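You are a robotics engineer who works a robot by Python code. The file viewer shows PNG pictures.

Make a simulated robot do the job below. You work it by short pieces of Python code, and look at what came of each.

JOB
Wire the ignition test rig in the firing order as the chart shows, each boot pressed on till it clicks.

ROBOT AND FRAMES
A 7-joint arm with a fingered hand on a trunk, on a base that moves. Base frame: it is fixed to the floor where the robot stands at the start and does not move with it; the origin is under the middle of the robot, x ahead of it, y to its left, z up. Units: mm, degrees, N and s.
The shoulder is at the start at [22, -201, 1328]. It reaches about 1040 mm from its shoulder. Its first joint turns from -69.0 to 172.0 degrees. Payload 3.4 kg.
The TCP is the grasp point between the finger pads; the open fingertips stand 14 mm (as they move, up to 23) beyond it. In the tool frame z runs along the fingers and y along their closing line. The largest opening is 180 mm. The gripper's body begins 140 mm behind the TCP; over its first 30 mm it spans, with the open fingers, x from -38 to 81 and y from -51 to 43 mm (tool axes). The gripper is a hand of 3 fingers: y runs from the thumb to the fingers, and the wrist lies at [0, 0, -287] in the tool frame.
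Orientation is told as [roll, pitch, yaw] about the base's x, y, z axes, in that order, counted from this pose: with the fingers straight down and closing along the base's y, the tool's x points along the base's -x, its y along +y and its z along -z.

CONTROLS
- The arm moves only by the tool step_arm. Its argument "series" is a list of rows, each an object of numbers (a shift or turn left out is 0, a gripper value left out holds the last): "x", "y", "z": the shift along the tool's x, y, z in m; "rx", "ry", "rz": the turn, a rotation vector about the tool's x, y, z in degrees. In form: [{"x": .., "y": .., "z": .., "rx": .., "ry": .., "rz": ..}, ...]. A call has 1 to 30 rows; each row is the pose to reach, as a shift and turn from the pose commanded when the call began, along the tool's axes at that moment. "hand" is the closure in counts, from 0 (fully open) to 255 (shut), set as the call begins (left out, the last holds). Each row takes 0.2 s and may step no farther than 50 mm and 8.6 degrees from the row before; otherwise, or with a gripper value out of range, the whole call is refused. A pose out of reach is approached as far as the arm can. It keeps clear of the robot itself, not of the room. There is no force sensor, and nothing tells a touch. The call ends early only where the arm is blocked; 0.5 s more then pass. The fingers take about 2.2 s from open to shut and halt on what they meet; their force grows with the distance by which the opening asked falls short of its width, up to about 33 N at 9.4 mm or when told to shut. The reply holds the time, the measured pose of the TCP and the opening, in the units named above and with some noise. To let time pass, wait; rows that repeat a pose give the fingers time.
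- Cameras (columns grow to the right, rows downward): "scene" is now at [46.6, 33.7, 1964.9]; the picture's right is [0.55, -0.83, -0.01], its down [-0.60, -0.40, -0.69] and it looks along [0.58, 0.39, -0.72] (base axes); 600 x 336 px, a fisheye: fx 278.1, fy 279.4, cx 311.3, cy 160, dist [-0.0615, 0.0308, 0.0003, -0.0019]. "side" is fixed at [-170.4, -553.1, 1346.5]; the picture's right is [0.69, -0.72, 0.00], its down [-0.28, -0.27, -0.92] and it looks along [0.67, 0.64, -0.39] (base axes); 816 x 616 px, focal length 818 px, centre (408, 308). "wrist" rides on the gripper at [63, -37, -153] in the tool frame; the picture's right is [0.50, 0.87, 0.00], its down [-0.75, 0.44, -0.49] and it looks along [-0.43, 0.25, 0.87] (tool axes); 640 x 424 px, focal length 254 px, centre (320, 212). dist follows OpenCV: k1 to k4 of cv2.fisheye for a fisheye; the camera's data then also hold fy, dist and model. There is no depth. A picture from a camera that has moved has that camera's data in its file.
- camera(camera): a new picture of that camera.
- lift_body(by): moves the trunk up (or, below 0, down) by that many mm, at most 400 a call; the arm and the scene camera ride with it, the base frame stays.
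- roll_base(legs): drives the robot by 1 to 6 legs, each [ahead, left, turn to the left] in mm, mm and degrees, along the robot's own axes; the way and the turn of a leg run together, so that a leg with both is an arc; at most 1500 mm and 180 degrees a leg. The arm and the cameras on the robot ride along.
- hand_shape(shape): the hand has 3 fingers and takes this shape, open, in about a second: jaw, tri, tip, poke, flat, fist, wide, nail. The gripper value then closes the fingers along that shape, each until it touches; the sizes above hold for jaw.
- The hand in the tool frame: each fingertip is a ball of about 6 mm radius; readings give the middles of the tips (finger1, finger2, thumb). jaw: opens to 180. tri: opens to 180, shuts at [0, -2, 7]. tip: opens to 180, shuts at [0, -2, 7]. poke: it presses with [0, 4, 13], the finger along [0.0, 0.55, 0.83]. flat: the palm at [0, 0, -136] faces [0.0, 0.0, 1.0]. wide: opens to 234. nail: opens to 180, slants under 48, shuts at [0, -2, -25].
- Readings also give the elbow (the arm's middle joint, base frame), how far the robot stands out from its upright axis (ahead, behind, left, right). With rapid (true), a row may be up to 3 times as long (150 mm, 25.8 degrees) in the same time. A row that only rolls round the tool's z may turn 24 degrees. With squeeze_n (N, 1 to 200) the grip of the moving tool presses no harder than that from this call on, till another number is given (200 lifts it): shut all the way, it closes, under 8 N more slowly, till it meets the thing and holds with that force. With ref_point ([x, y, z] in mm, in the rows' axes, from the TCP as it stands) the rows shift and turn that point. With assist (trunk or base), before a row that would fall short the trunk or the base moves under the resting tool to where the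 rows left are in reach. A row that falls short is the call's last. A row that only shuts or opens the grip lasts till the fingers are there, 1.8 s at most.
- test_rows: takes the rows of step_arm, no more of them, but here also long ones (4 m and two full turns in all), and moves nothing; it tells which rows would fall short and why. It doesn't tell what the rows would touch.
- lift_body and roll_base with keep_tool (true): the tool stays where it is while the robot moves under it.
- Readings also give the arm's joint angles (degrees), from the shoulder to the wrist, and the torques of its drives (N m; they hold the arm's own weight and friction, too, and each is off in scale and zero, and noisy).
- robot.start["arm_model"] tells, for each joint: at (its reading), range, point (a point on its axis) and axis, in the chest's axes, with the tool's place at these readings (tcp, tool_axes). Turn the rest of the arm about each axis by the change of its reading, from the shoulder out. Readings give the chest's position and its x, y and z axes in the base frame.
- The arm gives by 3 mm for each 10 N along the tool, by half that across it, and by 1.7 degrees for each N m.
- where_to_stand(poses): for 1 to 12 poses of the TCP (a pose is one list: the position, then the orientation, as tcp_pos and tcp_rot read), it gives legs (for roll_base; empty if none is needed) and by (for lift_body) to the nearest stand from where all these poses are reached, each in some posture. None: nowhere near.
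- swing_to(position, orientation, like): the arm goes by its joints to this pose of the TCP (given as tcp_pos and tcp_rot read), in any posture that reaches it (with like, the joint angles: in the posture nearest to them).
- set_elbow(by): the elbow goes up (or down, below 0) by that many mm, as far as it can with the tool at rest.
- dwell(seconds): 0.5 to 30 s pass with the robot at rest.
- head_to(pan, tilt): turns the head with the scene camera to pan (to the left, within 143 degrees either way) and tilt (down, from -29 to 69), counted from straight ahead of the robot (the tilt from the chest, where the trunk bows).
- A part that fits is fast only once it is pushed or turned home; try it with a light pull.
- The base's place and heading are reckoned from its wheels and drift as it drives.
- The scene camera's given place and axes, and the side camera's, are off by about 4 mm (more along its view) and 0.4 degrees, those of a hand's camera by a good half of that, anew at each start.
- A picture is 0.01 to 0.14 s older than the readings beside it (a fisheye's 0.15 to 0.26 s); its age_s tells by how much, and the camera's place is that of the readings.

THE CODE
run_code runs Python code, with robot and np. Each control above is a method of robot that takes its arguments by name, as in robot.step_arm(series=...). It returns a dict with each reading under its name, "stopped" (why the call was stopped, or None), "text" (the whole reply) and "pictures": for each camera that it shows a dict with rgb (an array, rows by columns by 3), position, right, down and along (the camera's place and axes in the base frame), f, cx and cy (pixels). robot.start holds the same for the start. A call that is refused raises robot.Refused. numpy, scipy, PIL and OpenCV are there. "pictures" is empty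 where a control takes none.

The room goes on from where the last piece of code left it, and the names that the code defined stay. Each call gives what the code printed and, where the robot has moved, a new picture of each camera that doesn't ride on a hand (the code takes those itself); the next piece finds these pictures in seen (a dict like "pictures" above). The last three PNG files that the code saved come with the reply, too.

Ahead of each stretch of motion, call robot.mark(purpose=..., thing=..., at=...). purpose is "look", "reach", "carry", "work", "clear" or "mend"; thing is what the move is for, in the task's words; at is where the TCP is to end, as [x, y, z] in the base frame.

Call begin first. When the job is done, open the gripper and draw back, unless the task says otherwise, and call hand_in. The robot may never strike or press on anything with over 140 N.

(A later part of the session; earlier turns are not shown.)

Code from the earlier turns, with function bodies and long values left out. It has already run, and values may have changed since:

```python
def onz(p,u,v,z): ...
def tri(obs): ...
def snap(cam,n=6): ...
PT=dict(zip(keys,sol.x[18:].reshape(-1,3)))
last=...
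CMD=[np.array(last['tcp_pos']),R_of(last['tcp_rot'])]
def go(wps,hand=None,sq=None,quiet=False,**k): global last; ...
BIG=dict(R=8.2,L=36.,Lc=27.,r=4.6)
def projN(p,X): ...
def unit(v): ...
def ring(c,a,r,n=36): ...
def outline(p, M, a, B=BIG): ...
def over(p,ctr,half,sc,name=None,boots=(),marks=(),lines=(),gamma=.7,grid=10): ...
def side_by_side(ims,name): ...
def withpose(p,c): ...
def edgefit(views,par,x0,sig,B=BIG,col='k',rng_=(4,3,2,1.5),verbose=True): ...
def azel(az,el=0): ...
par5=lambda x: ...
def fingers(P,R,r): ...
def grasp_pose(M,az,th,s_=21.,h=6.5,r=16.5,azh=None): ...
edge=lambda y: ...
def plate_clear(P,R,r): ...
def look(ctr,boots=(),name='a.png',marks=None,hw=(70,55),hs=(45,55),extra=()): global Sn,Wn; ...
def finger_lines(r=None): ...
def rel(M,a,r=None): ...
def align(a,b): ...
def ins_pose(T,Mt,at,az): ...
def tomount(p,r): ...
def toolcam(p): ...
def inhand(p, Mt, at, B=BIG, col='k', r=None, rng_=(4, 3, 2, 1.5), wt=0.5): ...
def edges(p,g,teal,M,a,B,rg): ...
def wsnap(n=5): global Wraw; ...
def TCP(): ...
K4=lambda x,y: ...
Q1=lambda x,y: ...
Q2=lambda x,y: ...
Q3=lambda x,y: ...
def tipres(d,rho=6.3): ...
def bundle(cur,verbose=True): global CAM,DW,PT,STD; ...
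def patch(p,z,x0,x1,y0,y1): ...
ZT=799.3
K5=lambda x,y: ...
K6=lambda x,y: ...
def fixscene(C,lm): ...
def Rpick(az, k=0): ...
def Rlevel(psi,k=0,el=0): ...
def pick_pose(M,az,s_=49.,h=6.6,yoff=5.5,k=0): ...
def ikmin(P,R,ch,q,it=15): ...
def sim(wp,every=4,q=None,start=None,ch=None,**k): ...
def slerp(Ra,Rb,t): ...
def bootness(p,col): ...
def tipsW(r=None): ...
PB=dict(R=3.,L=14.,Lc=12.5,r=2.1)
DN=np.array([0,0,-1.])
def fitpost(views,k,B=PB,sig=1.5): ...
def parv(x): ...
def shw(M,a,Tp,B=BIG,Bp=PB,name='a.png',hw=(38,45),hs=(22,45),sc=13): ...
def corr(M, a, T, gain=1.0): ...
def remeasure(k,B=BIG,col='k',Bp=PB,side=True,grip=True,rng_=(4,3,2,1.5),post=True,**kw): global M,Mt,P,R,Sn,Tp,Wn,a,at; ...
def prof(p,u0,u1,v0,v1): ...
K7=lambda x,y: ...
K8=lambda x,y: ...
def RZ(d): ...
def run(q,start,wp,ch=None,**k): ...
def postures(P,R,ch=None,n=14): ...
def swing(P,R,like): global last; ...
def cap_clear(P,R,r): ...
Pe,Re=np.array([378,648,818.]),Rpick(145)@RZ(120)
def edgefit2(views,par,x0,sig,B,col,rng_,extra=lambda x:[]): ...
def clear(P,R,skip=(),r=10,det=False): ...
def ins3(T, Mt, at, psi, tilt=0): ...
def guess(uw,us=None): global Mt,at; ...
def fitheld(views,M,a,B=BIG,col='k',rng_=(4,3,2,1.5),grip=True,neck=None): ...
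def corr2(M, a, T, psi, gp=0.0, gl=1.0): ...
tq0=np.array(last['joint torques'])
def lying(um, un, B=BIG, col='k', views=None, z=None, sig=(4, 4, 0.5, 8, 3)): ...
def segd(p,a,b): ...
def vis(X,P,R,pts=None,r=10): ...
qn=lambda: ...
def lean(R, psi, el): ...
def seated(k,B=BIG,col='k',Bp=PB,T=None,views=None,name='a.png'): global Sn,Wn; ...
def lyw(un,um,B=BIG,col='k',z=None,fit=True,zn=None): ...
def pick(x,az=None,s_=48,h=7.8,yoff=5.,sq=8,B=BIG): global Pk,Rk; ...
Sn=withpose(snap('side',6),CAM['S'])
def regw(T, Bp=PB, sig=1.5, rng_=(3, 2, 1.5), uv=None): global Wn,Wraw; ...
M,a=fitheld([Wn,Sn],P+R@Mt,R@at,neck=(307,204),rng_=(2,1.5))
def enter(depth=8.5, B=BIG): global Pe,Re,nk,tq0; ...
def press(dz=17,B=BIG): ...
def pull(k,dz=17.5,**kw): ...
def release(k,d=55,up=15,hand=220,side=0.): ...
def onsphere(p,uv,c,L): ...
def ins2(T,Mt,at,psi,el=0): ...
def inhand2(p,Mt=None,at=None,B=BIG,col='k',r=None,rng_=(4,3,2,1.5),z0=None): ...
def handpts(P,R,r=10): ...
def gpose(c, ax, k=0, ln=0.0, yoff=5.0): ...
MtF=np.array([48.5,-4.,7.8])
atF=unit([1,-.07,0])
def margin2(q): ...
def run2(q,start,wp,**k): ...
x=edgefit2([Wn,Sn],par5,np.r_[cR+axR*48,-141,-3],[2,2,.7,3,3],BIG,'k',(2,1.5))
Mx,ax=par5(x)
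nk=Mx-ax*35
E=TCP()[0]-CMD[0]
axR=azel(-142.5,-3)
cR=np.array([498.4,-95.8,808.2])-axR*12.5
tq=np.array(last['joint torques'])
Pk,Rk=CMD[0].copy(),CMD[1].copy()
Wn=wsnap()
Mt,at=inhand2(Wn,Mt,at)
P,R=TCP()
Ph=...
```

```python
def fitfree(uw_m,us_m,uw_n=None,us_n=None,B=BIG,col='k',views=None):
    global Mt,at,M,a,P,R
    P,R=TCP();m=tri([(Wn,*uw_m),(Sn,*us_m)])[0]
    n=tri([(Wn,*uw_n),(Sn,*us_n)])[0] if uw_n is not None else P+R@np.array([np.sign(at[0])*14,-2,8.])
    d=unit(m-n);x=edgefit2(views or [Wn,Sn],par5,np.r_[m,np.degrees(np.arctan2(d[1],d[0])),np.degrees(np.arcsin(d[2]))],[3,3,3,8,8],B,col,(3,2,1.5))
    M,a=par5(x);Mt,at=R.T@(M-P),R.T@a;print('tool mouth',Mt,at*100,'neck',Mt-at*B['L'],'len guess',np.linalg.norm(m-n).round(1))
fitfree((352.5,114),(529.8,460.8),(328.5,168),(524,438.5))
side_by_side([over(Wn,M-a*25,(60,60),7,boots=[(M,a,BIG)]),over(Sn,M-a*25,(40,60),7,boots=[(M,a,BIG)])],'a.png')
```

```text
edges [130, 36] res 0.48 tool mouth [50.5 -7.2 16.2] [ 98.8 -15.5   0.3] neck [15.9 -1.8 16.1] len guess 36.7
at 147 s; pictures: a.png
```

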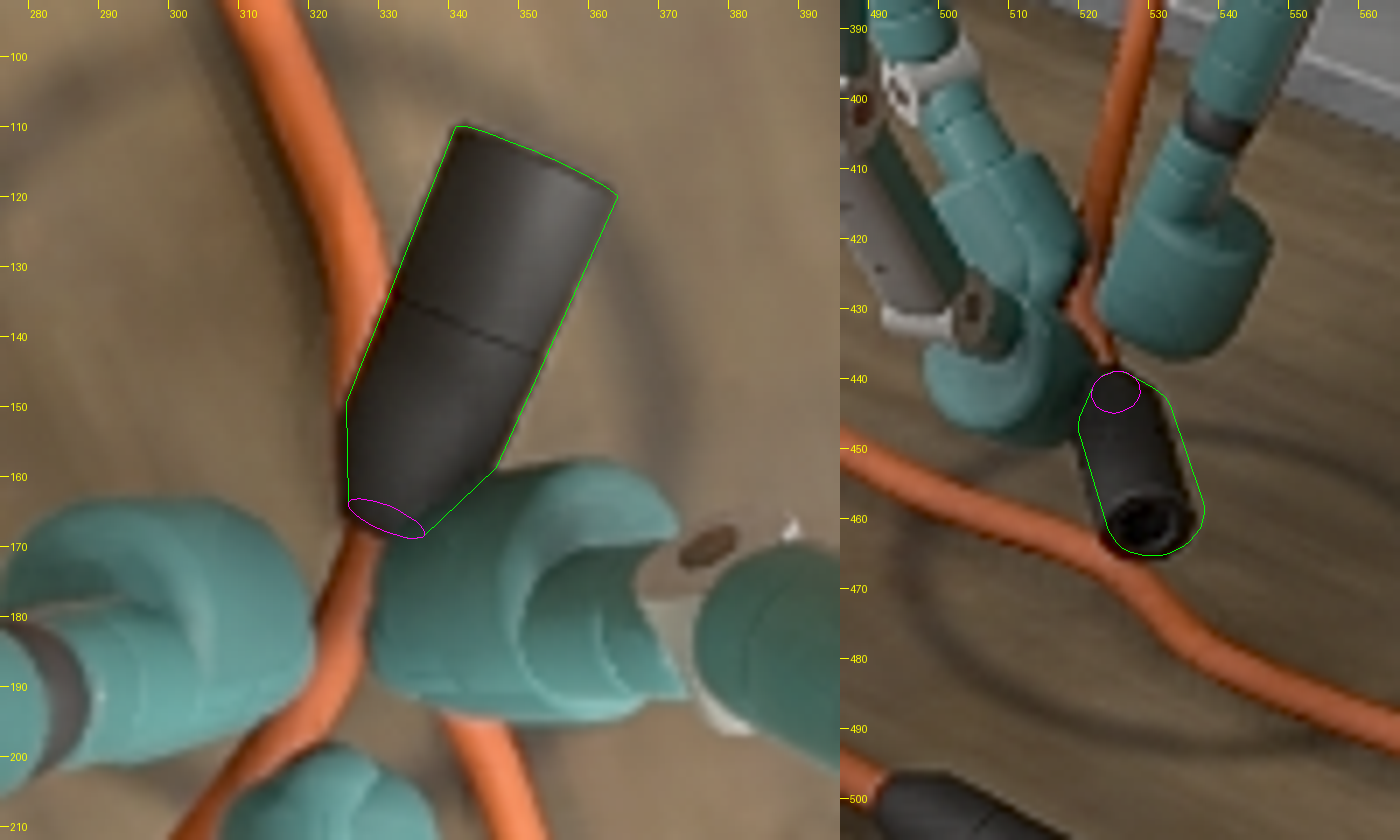

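```python
Mt=np.array([50,-7,15.5]);at=unit([.975,-.13,.15])
Ph,Rh=ins3(PT['p2']+[0,0,14],Mt,at,-25,-2)
wp2=[(np.array([605,-25,935.]),lean(slerp(Rk,Rh,.45),-20,50)),(np.array([712,45,970.]),slerp(Rk,Rh,.92)),(Ph,Rh)]
q2,o,pts=run2(qn(),CMD,wp2);print(q2.round(),o,Ph,clear(Ph,Rh))
go(wp2,v=24,w=5.5)
Wn=wsnap();Sn=withpose(snap('side',6),CAM['S']);P,R=TCP();M,a=P+R@Mt,R@at;Tp=PT['p2'].copy()
shw(M,a,Tp)
```

```text
[ 46.  47. -88.  88. -35. -73.  38.] {'mg': 23, 'mx': 9, 'err': 0.0, 'q6': 57, 'ez': 1130, 'tot': 332} [752.9  67.9 957.6] [('p1', 40.9), ('p2', 46.6), ('p3', 72.3)]
t 151.4 n 20 tcp [751.3, 68.4, 957.2] err [-1.6  0.5 -0.4] [-0.   0.2 -0.2] w 5.3 tips [[9.8, 5.1, 8.1], [-9.5, 6.8, 6.6], [0.1, -7.6, 7.8]] q [ 47.  47. -90.  89. -34. -74.  37.]
at 152 s; pictures: scene, side, a.png
```

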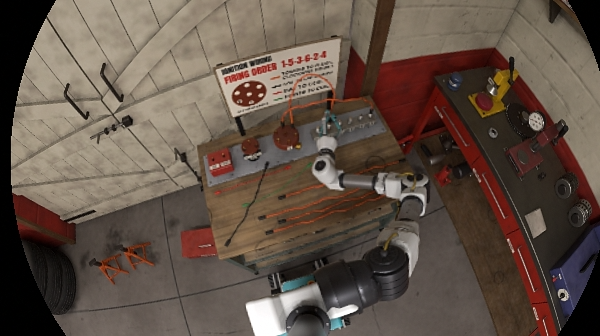

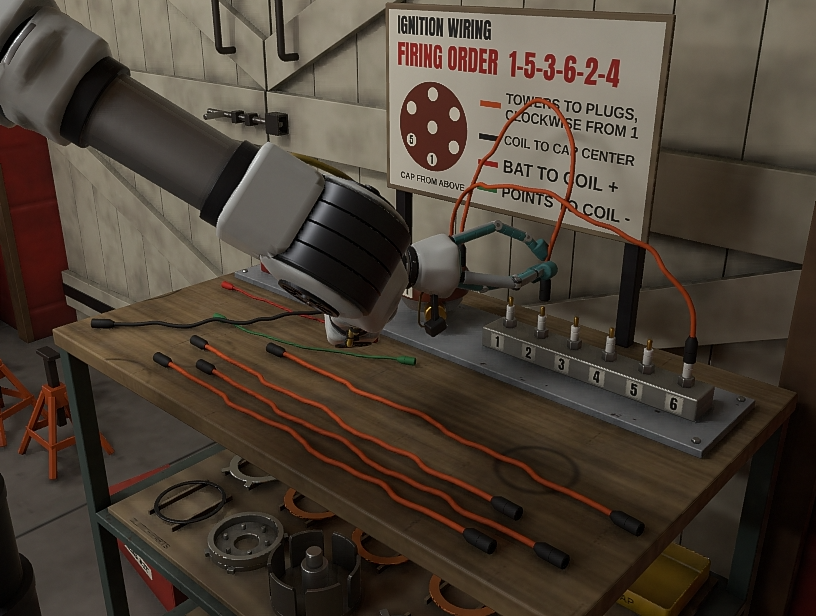

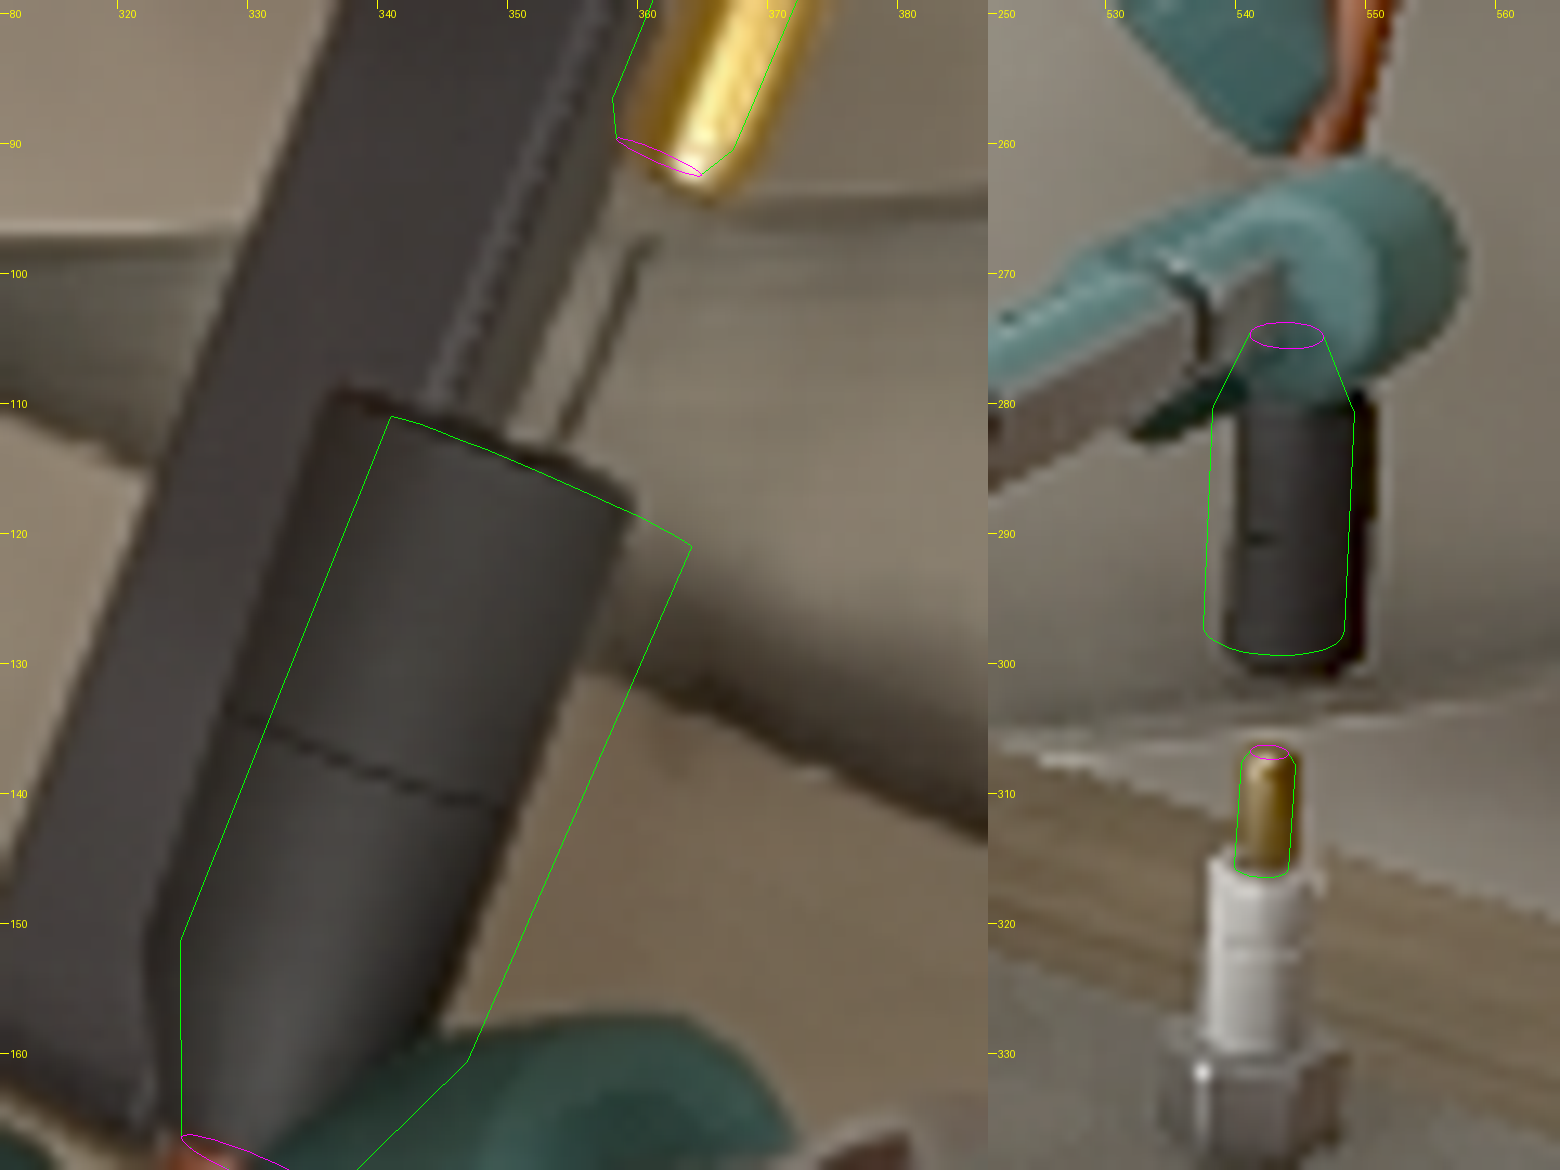

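```python
print(tri([(Wn,363.2,93.2),(Sn,542.6,306.8)]))
Tp=tri([(Wn,363.2,93.2),(Sn,542.6,306.8)])[0]
x=edgefit2([Wn,Sn],lambda x:(x+DN*14,DN),Tp.copy(),[1,1,1],PB,'o',(2,1.5));print(x,x-PT['p2']);Tp=x
m=tri([(Wn,347.8,112.8),(Sn,544.7,299)]);print(m)
M,a=fitheld([Wn,Sn],m[0],a,grip=False,rng_=(2,1.5),neck=(326.5,168));Mt,at=R.T@(M-P),R.T@a;print(M-Tp)
def shw(M,a,Tp,B=BIG,Bp=PB,name='a.png',hw=None,hs=(22,45),sc=None):
    bs=[(M,a,B),(Tp+DN*Bp['L'],DN,Bp)];c=M+[0,0,6];fl=TCP()[1][2,0]<0
    iw=over(Wn,c,(45,58),10,boots=bs) if fl else over(Wn,c,(38,45),13,boots=bs)
    side_by_side([iw,over(Sn,c,hs,13,boots=bs,gamma=.55)],name)
shw(M,a,Tp)
```

```text
(array([762.3,  64.5, 891.8]), [array([ 0., -1.]), array([-0.1, -0.4])])
edges [73, 22] res 0.42 [763.4  64.7 892.3] [2.  1.  0.7]
(array([760.8,  60.8, 905.4]), [array([-0. , -0.6]), array([-0.1, -0.2])])
edges [128, 43] res 0.44 mouth [762.3  61.4 906.3] axis [ 12.   -4.5 -99.2] lean 7.4 | tool [49.5 -9.5 17.4] [ 96.1 -12.2  24.7] neck [15.8 -5.2  8.7]
[-1.1 -3.3 13.9]
at 152 s; pictures: a.png
```

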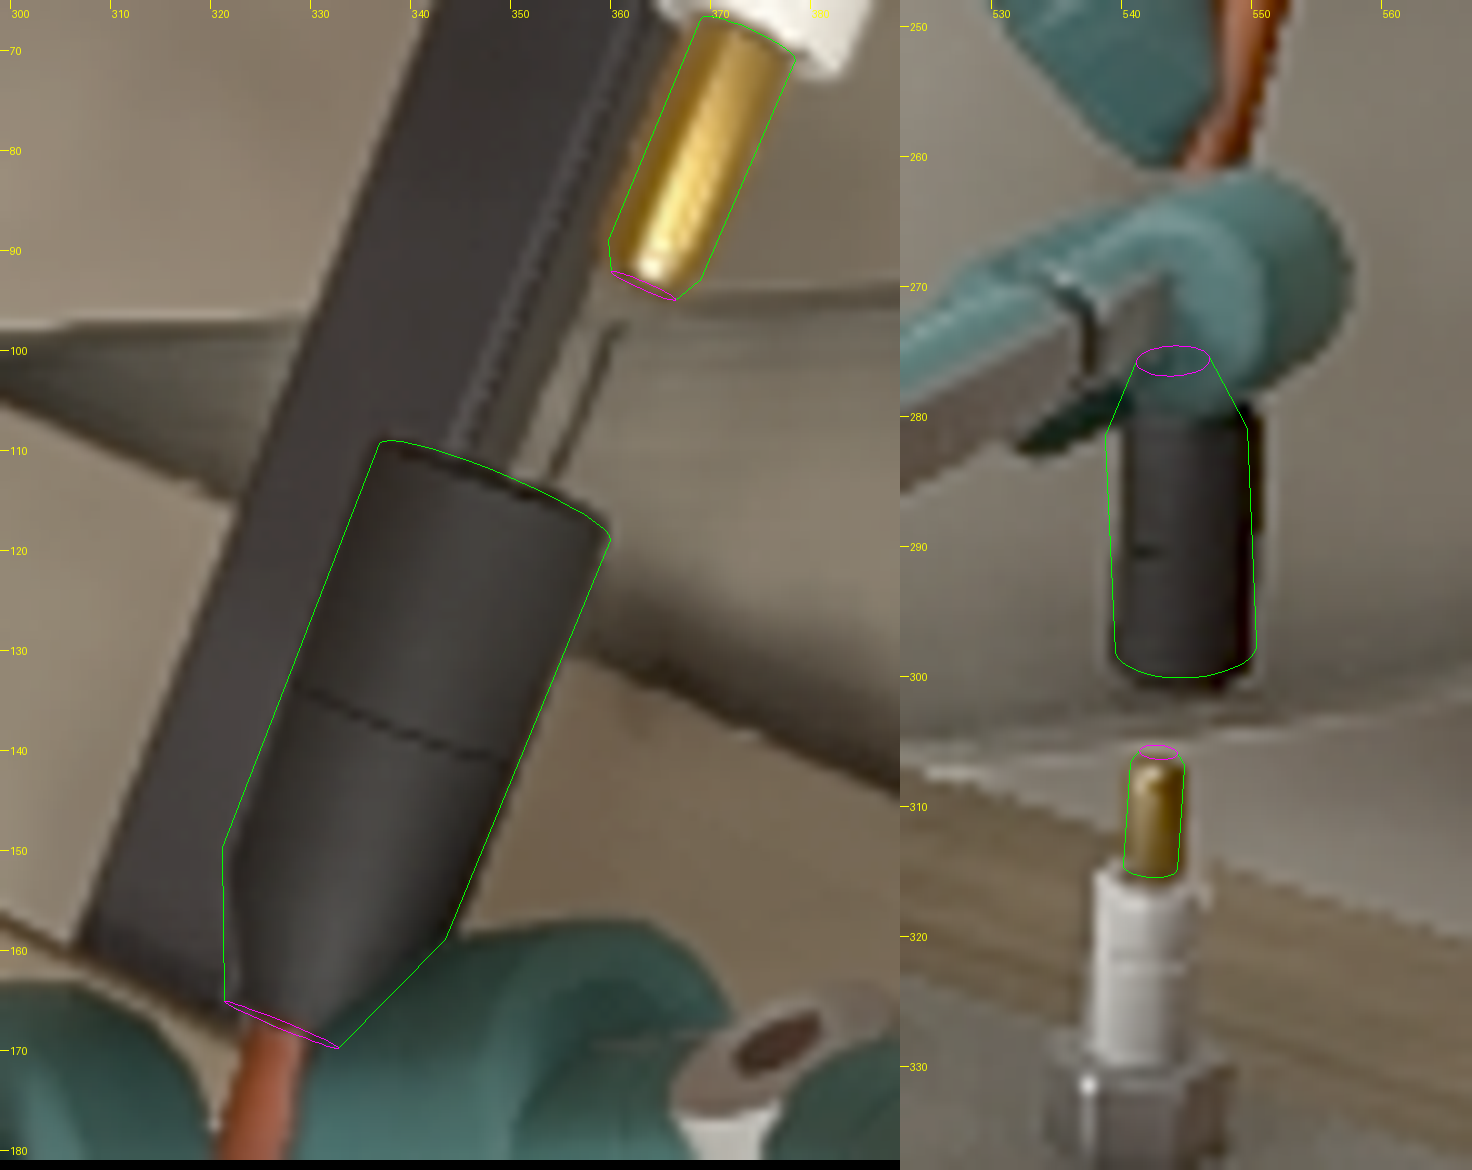

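```python
go([(CMD[0]+[1.3,3.5,-9.5],CMD[1])],nmin=3)
Wn=wsnap();Sn=withpose(snap('side',6),CAM['S']);P,R=TCP();a=unit(DN+[.03,-.01,0]);M=P+R@Mt;at=R.T@a
shw(M,a,Tp)
```

```text
t 153.1 n 3 tcp [754.7, 71.5, 948.0] err [ 0.5  0.1 -0.1] [ 0.1  0.2 -0. ] w 5.3 tips [[9.8, 5.1, 8.1], [-9.5, 6.8, 6.6], [0.1, -7.6, 7.8]] q [ 48.  46. -91.  87. -34. -74.  39.]
at 153 s; pictures: scene, side, a.png
```

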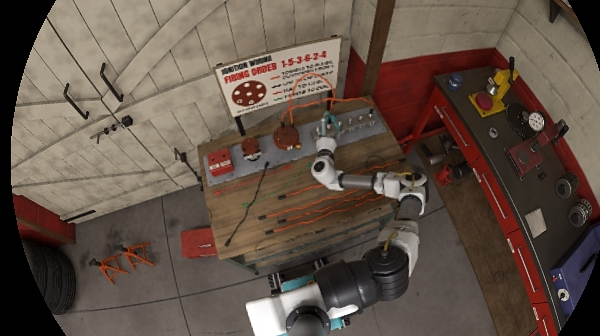

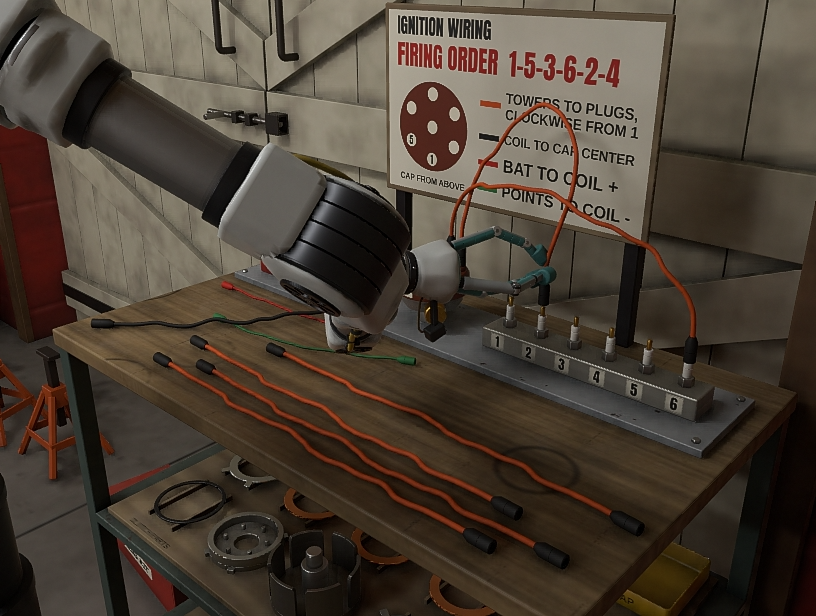

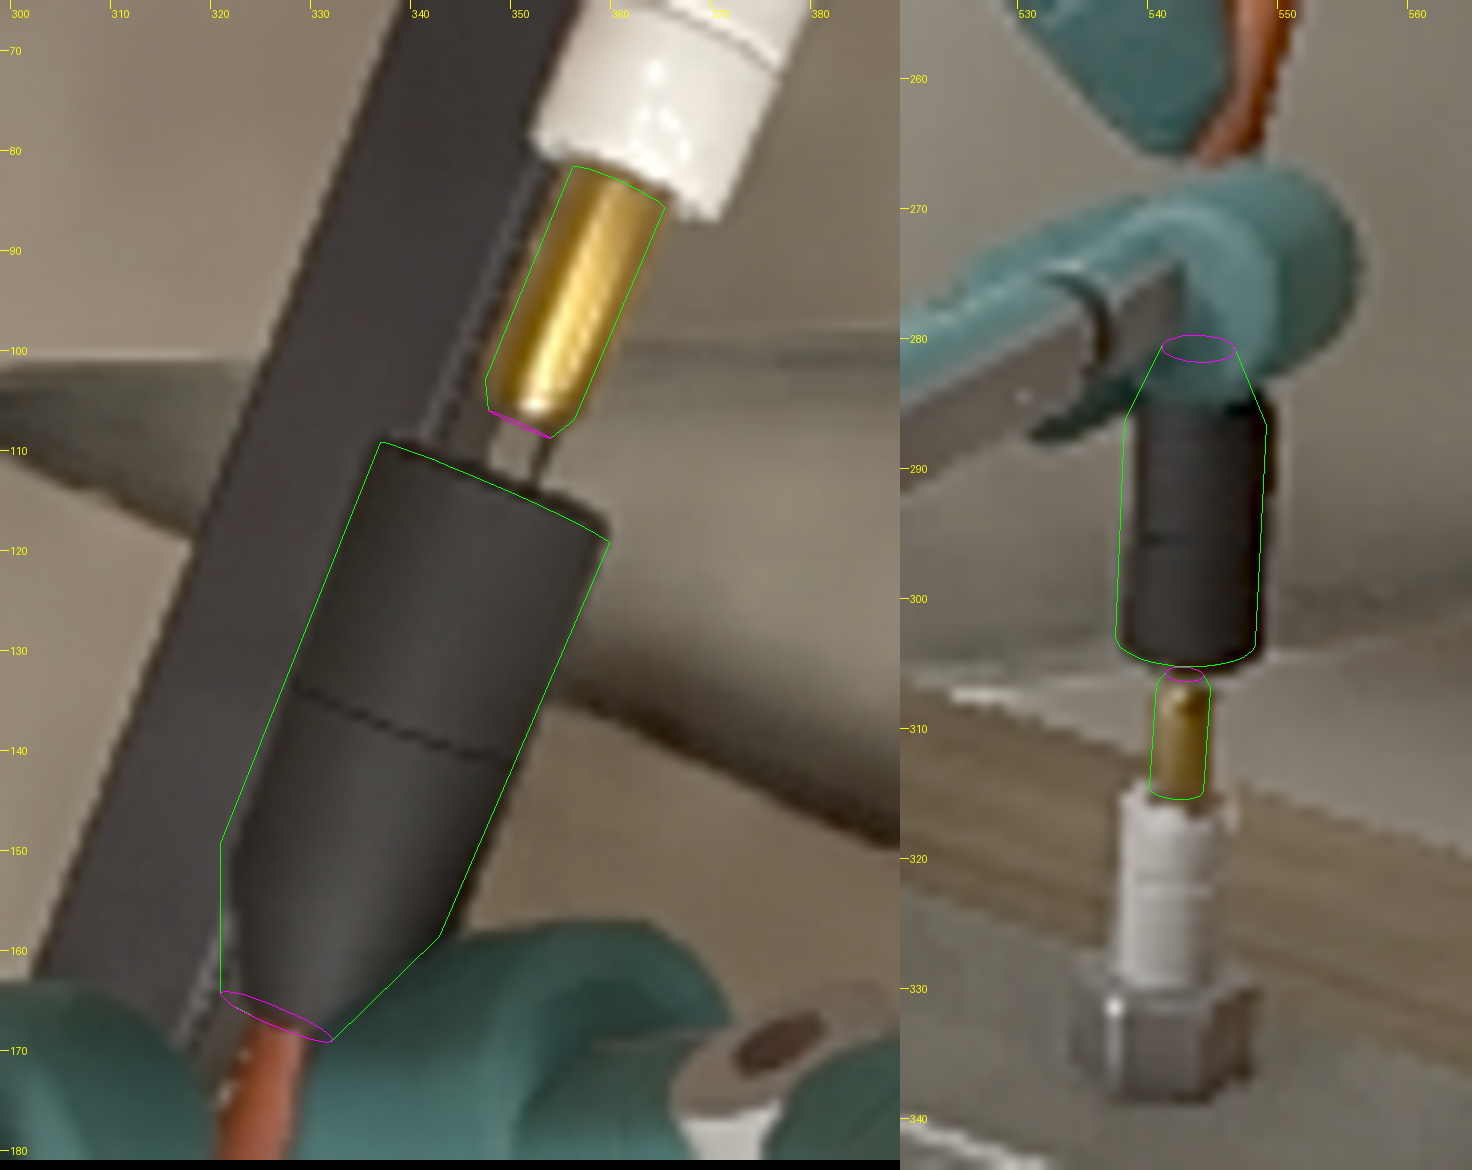

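```python
robot.mark(purpose='work',thing='press the boot onto plug 2',at=(CMD[0]+[1,0,-22]).round().tolist())
M=Tp+[.6,-.3,4.2];a=unit(DN+azel(-25)*.09)
enter()
def recheck(B=BIG,Bp=PB,dz=None):
    # no fit: draws the boot upright at the depth that the hand's pose gives
    global Wn,Sn,P,R
    Wn=wsnap();Sn=withpose(snap('side',6),CAM['S']);P,R=TCP();m=P+R@Mt
    print('mouth by hand - post',m-Tp,'actual-cmd',P-CMD[0],'dtorq',np.array(last['joint torques'])-tq0)
    shw(Tp+[0,0,(m-Tp)[2] if dz is None else dz],DN,Tp,B,Bp)
recheck()
```

```text
t 154.4 n 5 tcp [755.4, 71.9, 937.5] err [0.4 0.9 2.1] [ 0.1 -0.  -0. ] w 5.2 tips [[9.6, 5.5, 8.1], [-9.5, 6.8, 6.6], [0.2, -7.4, 7.0]] q [ 47.  45. -91.  85. -34. -74.  40.]
mouth by hand - post [ 1.4 -2.2 -6.5] actual-cmd [ 0.5 -1.3  2.4] dtorq [-5.  -0.1 -1.7 -0.6  1.1  0.8  0. ]
at 154 s; pictures: scene, side, a.png
```

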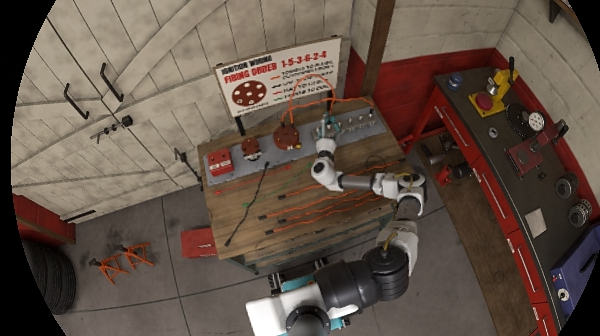

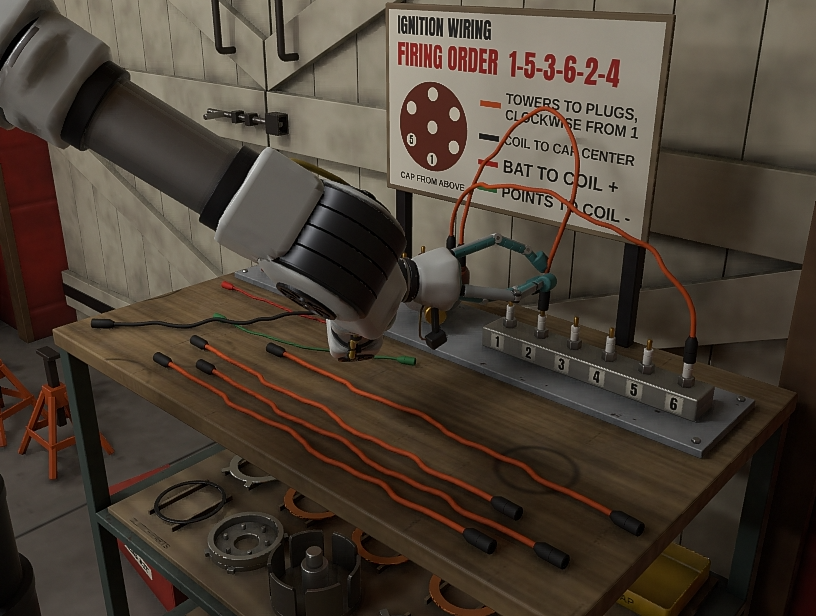

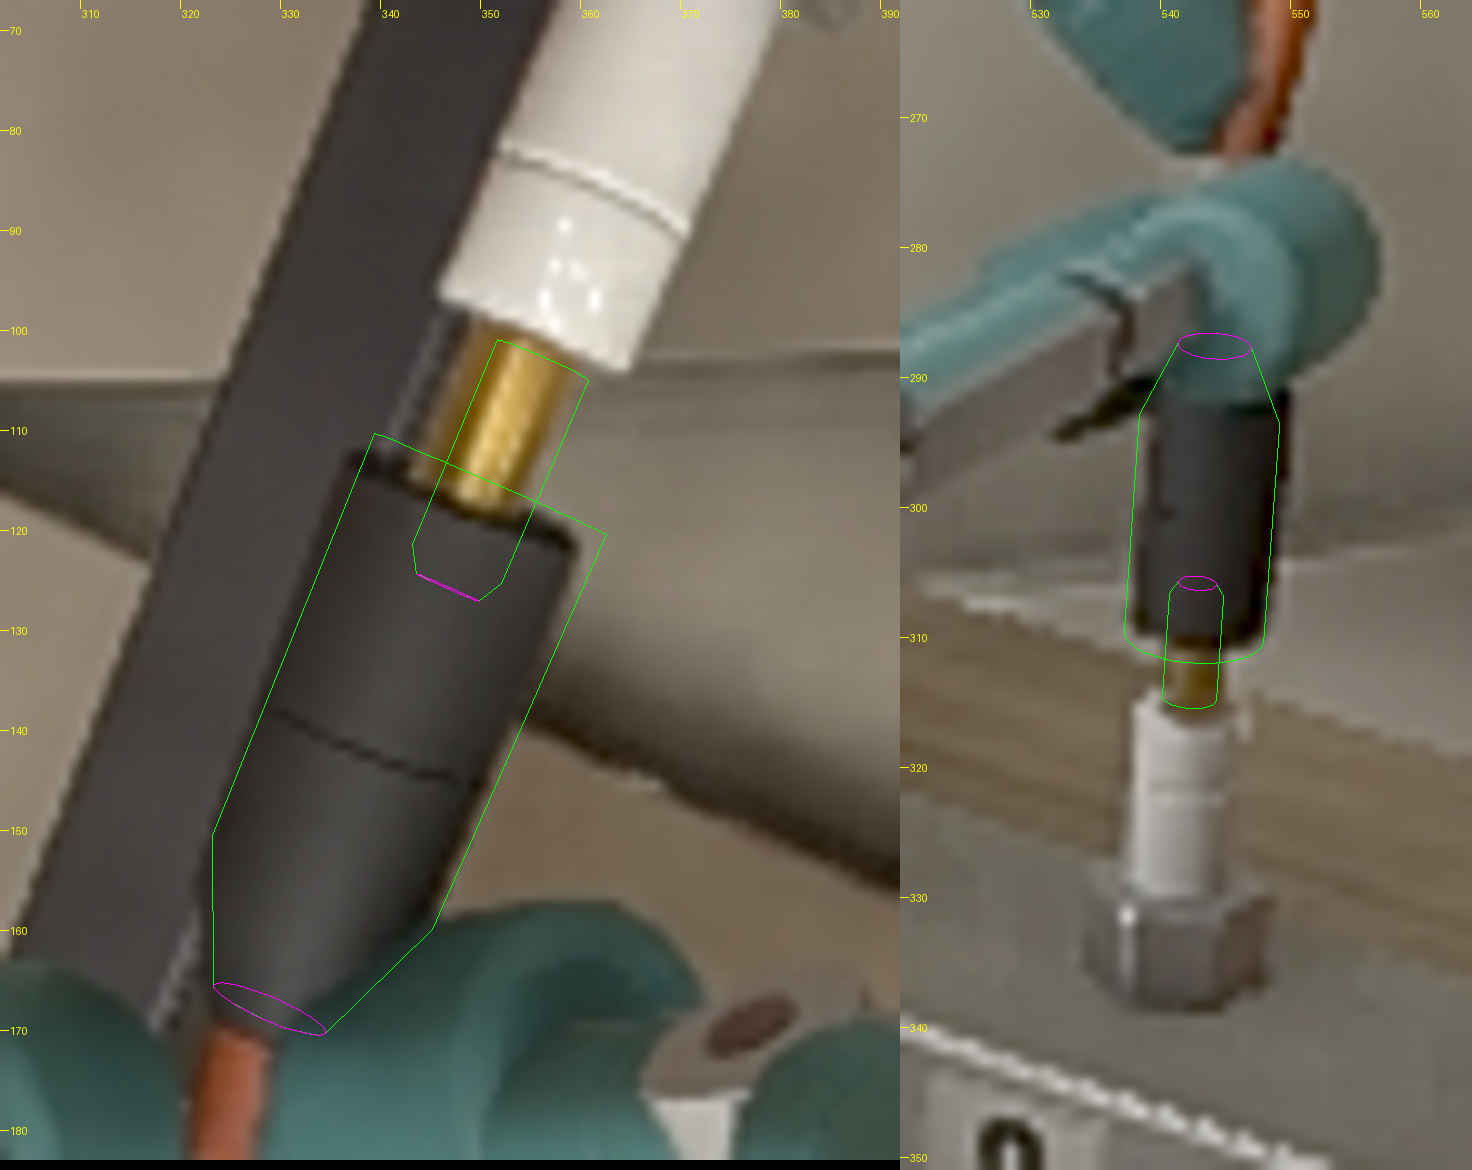

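```python
a=unit(DN+azel(-25)*.03)
press(18.5)
recheck(dz=-13)
```

```text
t 155.9 n 6 tcp [756.7, 71.4, 925.3] err [0.9 0.8 8.4] [ 0.1 -0.5 -0.1] w 2.5 tips [[0.4, 4.7, 5.5], [-5.4, 2.8, 5.3], [-0.1, -5.6, 7.0]] q [ 46.  44. -91.  82. -36. -73.  42.]
mouth by hand - post [  1.9  -2.9 -20.8] actual-cmd [-0.1 -1.4  6.5] dtorq [-9.6 -1.9 -5.5 -1.2  2.7  2.5 -0.1]
at 158 s; pictures: scene, side, a.png
```

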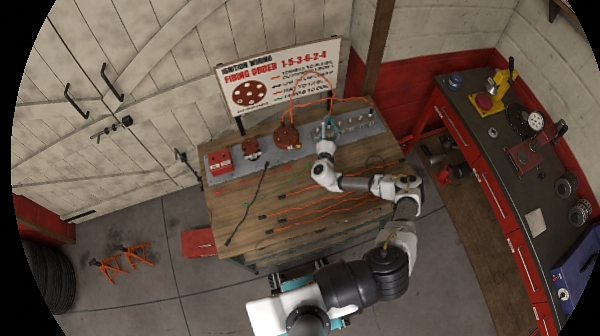

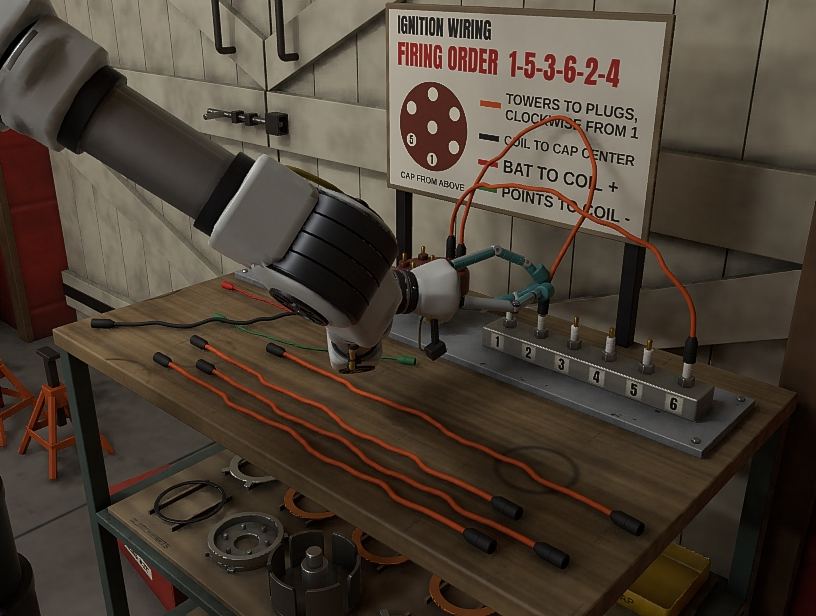

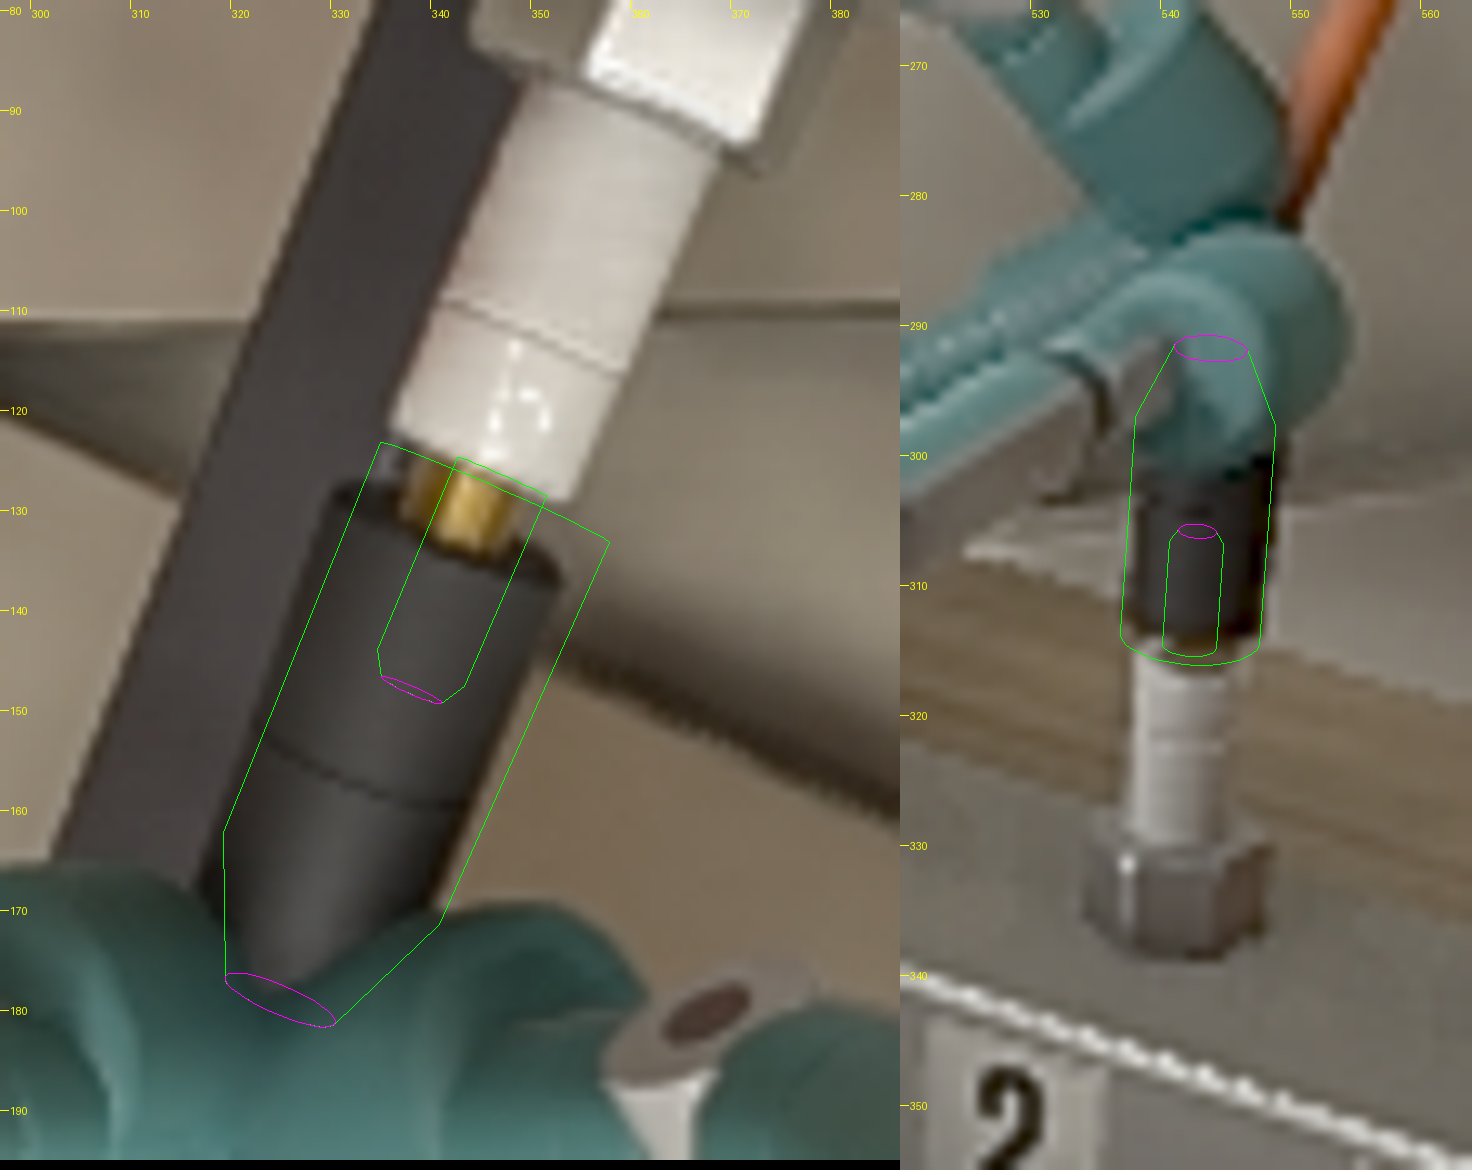

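```python
go([(CMD[0]+azel(-25)*1.5+[0,0,-3],CMD[1]),(CMD[0]+azel(-25)*2.5+[0,0,-8],CMD[1])],v=3,nmin=3)
recheck(dz=-13)
```

```text
t 160.7 n 4 tcp [755.6, 70.1, 920.0] err [-2.5  0.5 11.1] [-0.2 -0.8 -0.3] w 3.6 tips [[-1.9, 4.8, 4.3], [-7.7, 4.3, 5.9], [0.3, -4.2, 6.2]] q [ 46.  43. -91.  80. -36. -73.  43.]
mouth by hand - post [  1.5  -3.  -24.4] actual-cmd [-3.3 -0.2 10.8] dtorq [-11.5  -3.6  -6.5  -1.9   4.2   4.4   0.1]
at 161 s; pictures: scene, side, a.png
```

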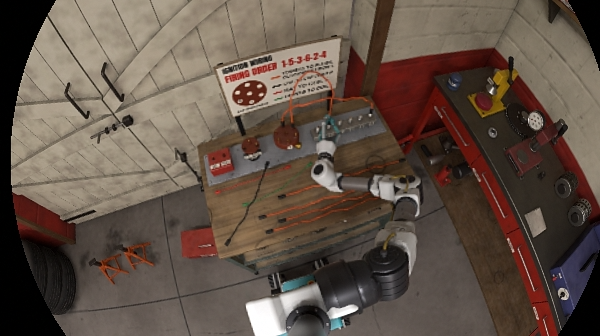

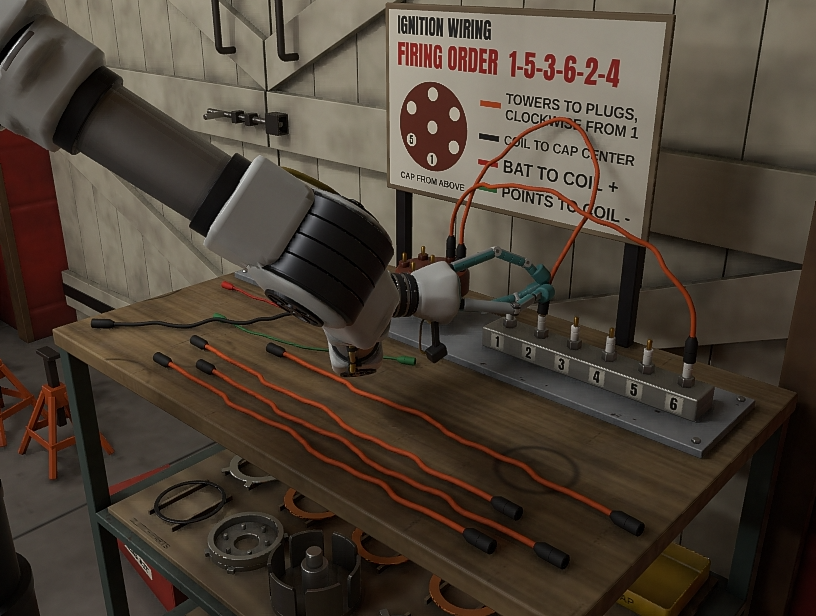

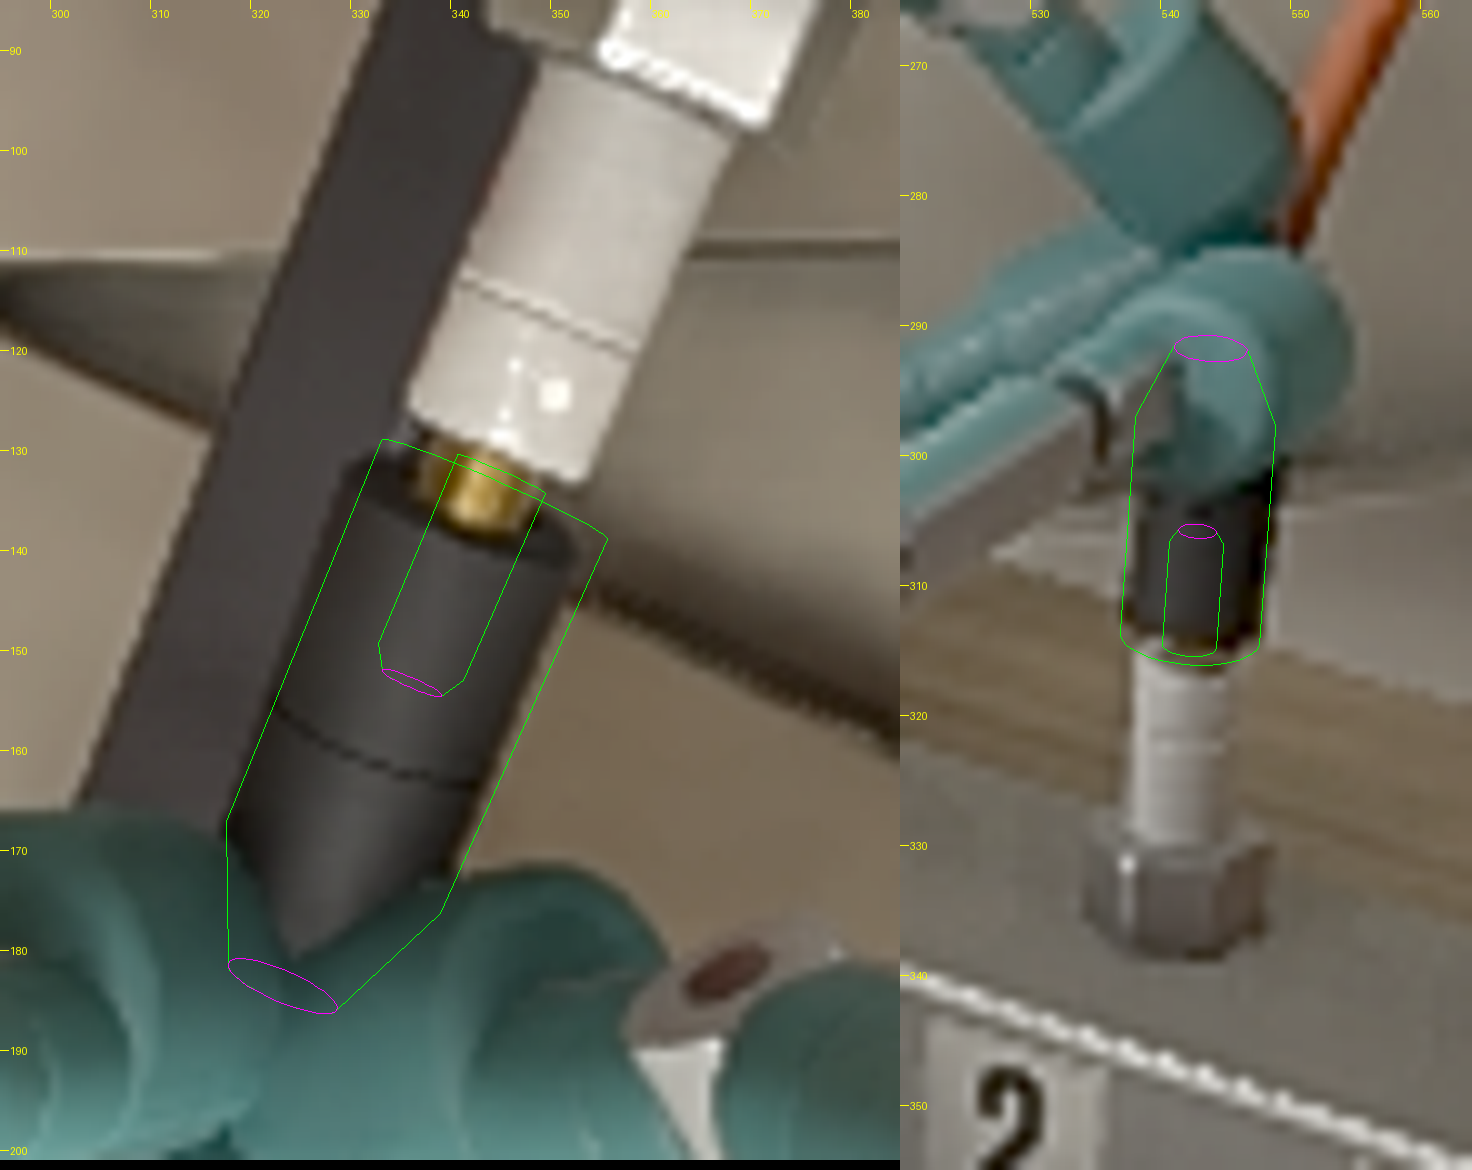

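```python
E=(Tp+[.6,-.3,4.2]-Re@Mt)-Pe;print('E',E)
Pg=Tp+[0,0,25+13.5]-Re@np.array([0,-3.5,6.3])-E;print(Pg,CMD[0])
robot.mark(purpose='mend',thing='grip the lead again above the boot on plug 2',at=Pg.round().tolist())
go([(CMD[0]-azel(-25)*3+[0,0,11],Re)],v=6,nmin=2,quiet=True)
go([(Pg-azel(-25)*6+[0,0,1],Re),(Pg,Re)],hand=222,v=4,nmin=5)
Wn=wsnap();Sn=withpose(snap('side',6),CAM['S']);P,R=TCP();print(P-CMD[0],np.array(last['joint torques'])-tq0)
look(Tp+[0,0,15],boots=[(Tp+[0,0,-10],DN,BIG)],hw=(60,70),hs=(40,70))
```

```text
E [0.6 0.3 0.4]
[758.6  70.1 931.6] [758.1  69.6 908.9]
t 163.6 n 6 tcp [757.2, 69.9, 931.8] err [-1.4 -0.2  0.2] [-0.1  0.  -0.2] w 23.2 tips [[16.3, 9.5, 7.2], [-15.7, 8.7, 7.1], [0.4, -19.0, 6.7]] q [ 47.  45. -92.  84. -35. -73.  41.]
[ 0.2 -1.  -1.1] [-0.1 -0.6 -0.3 -0.3  0.2 -0.3  0. ]
at 164 s; pictures: scene, side, a.png
```

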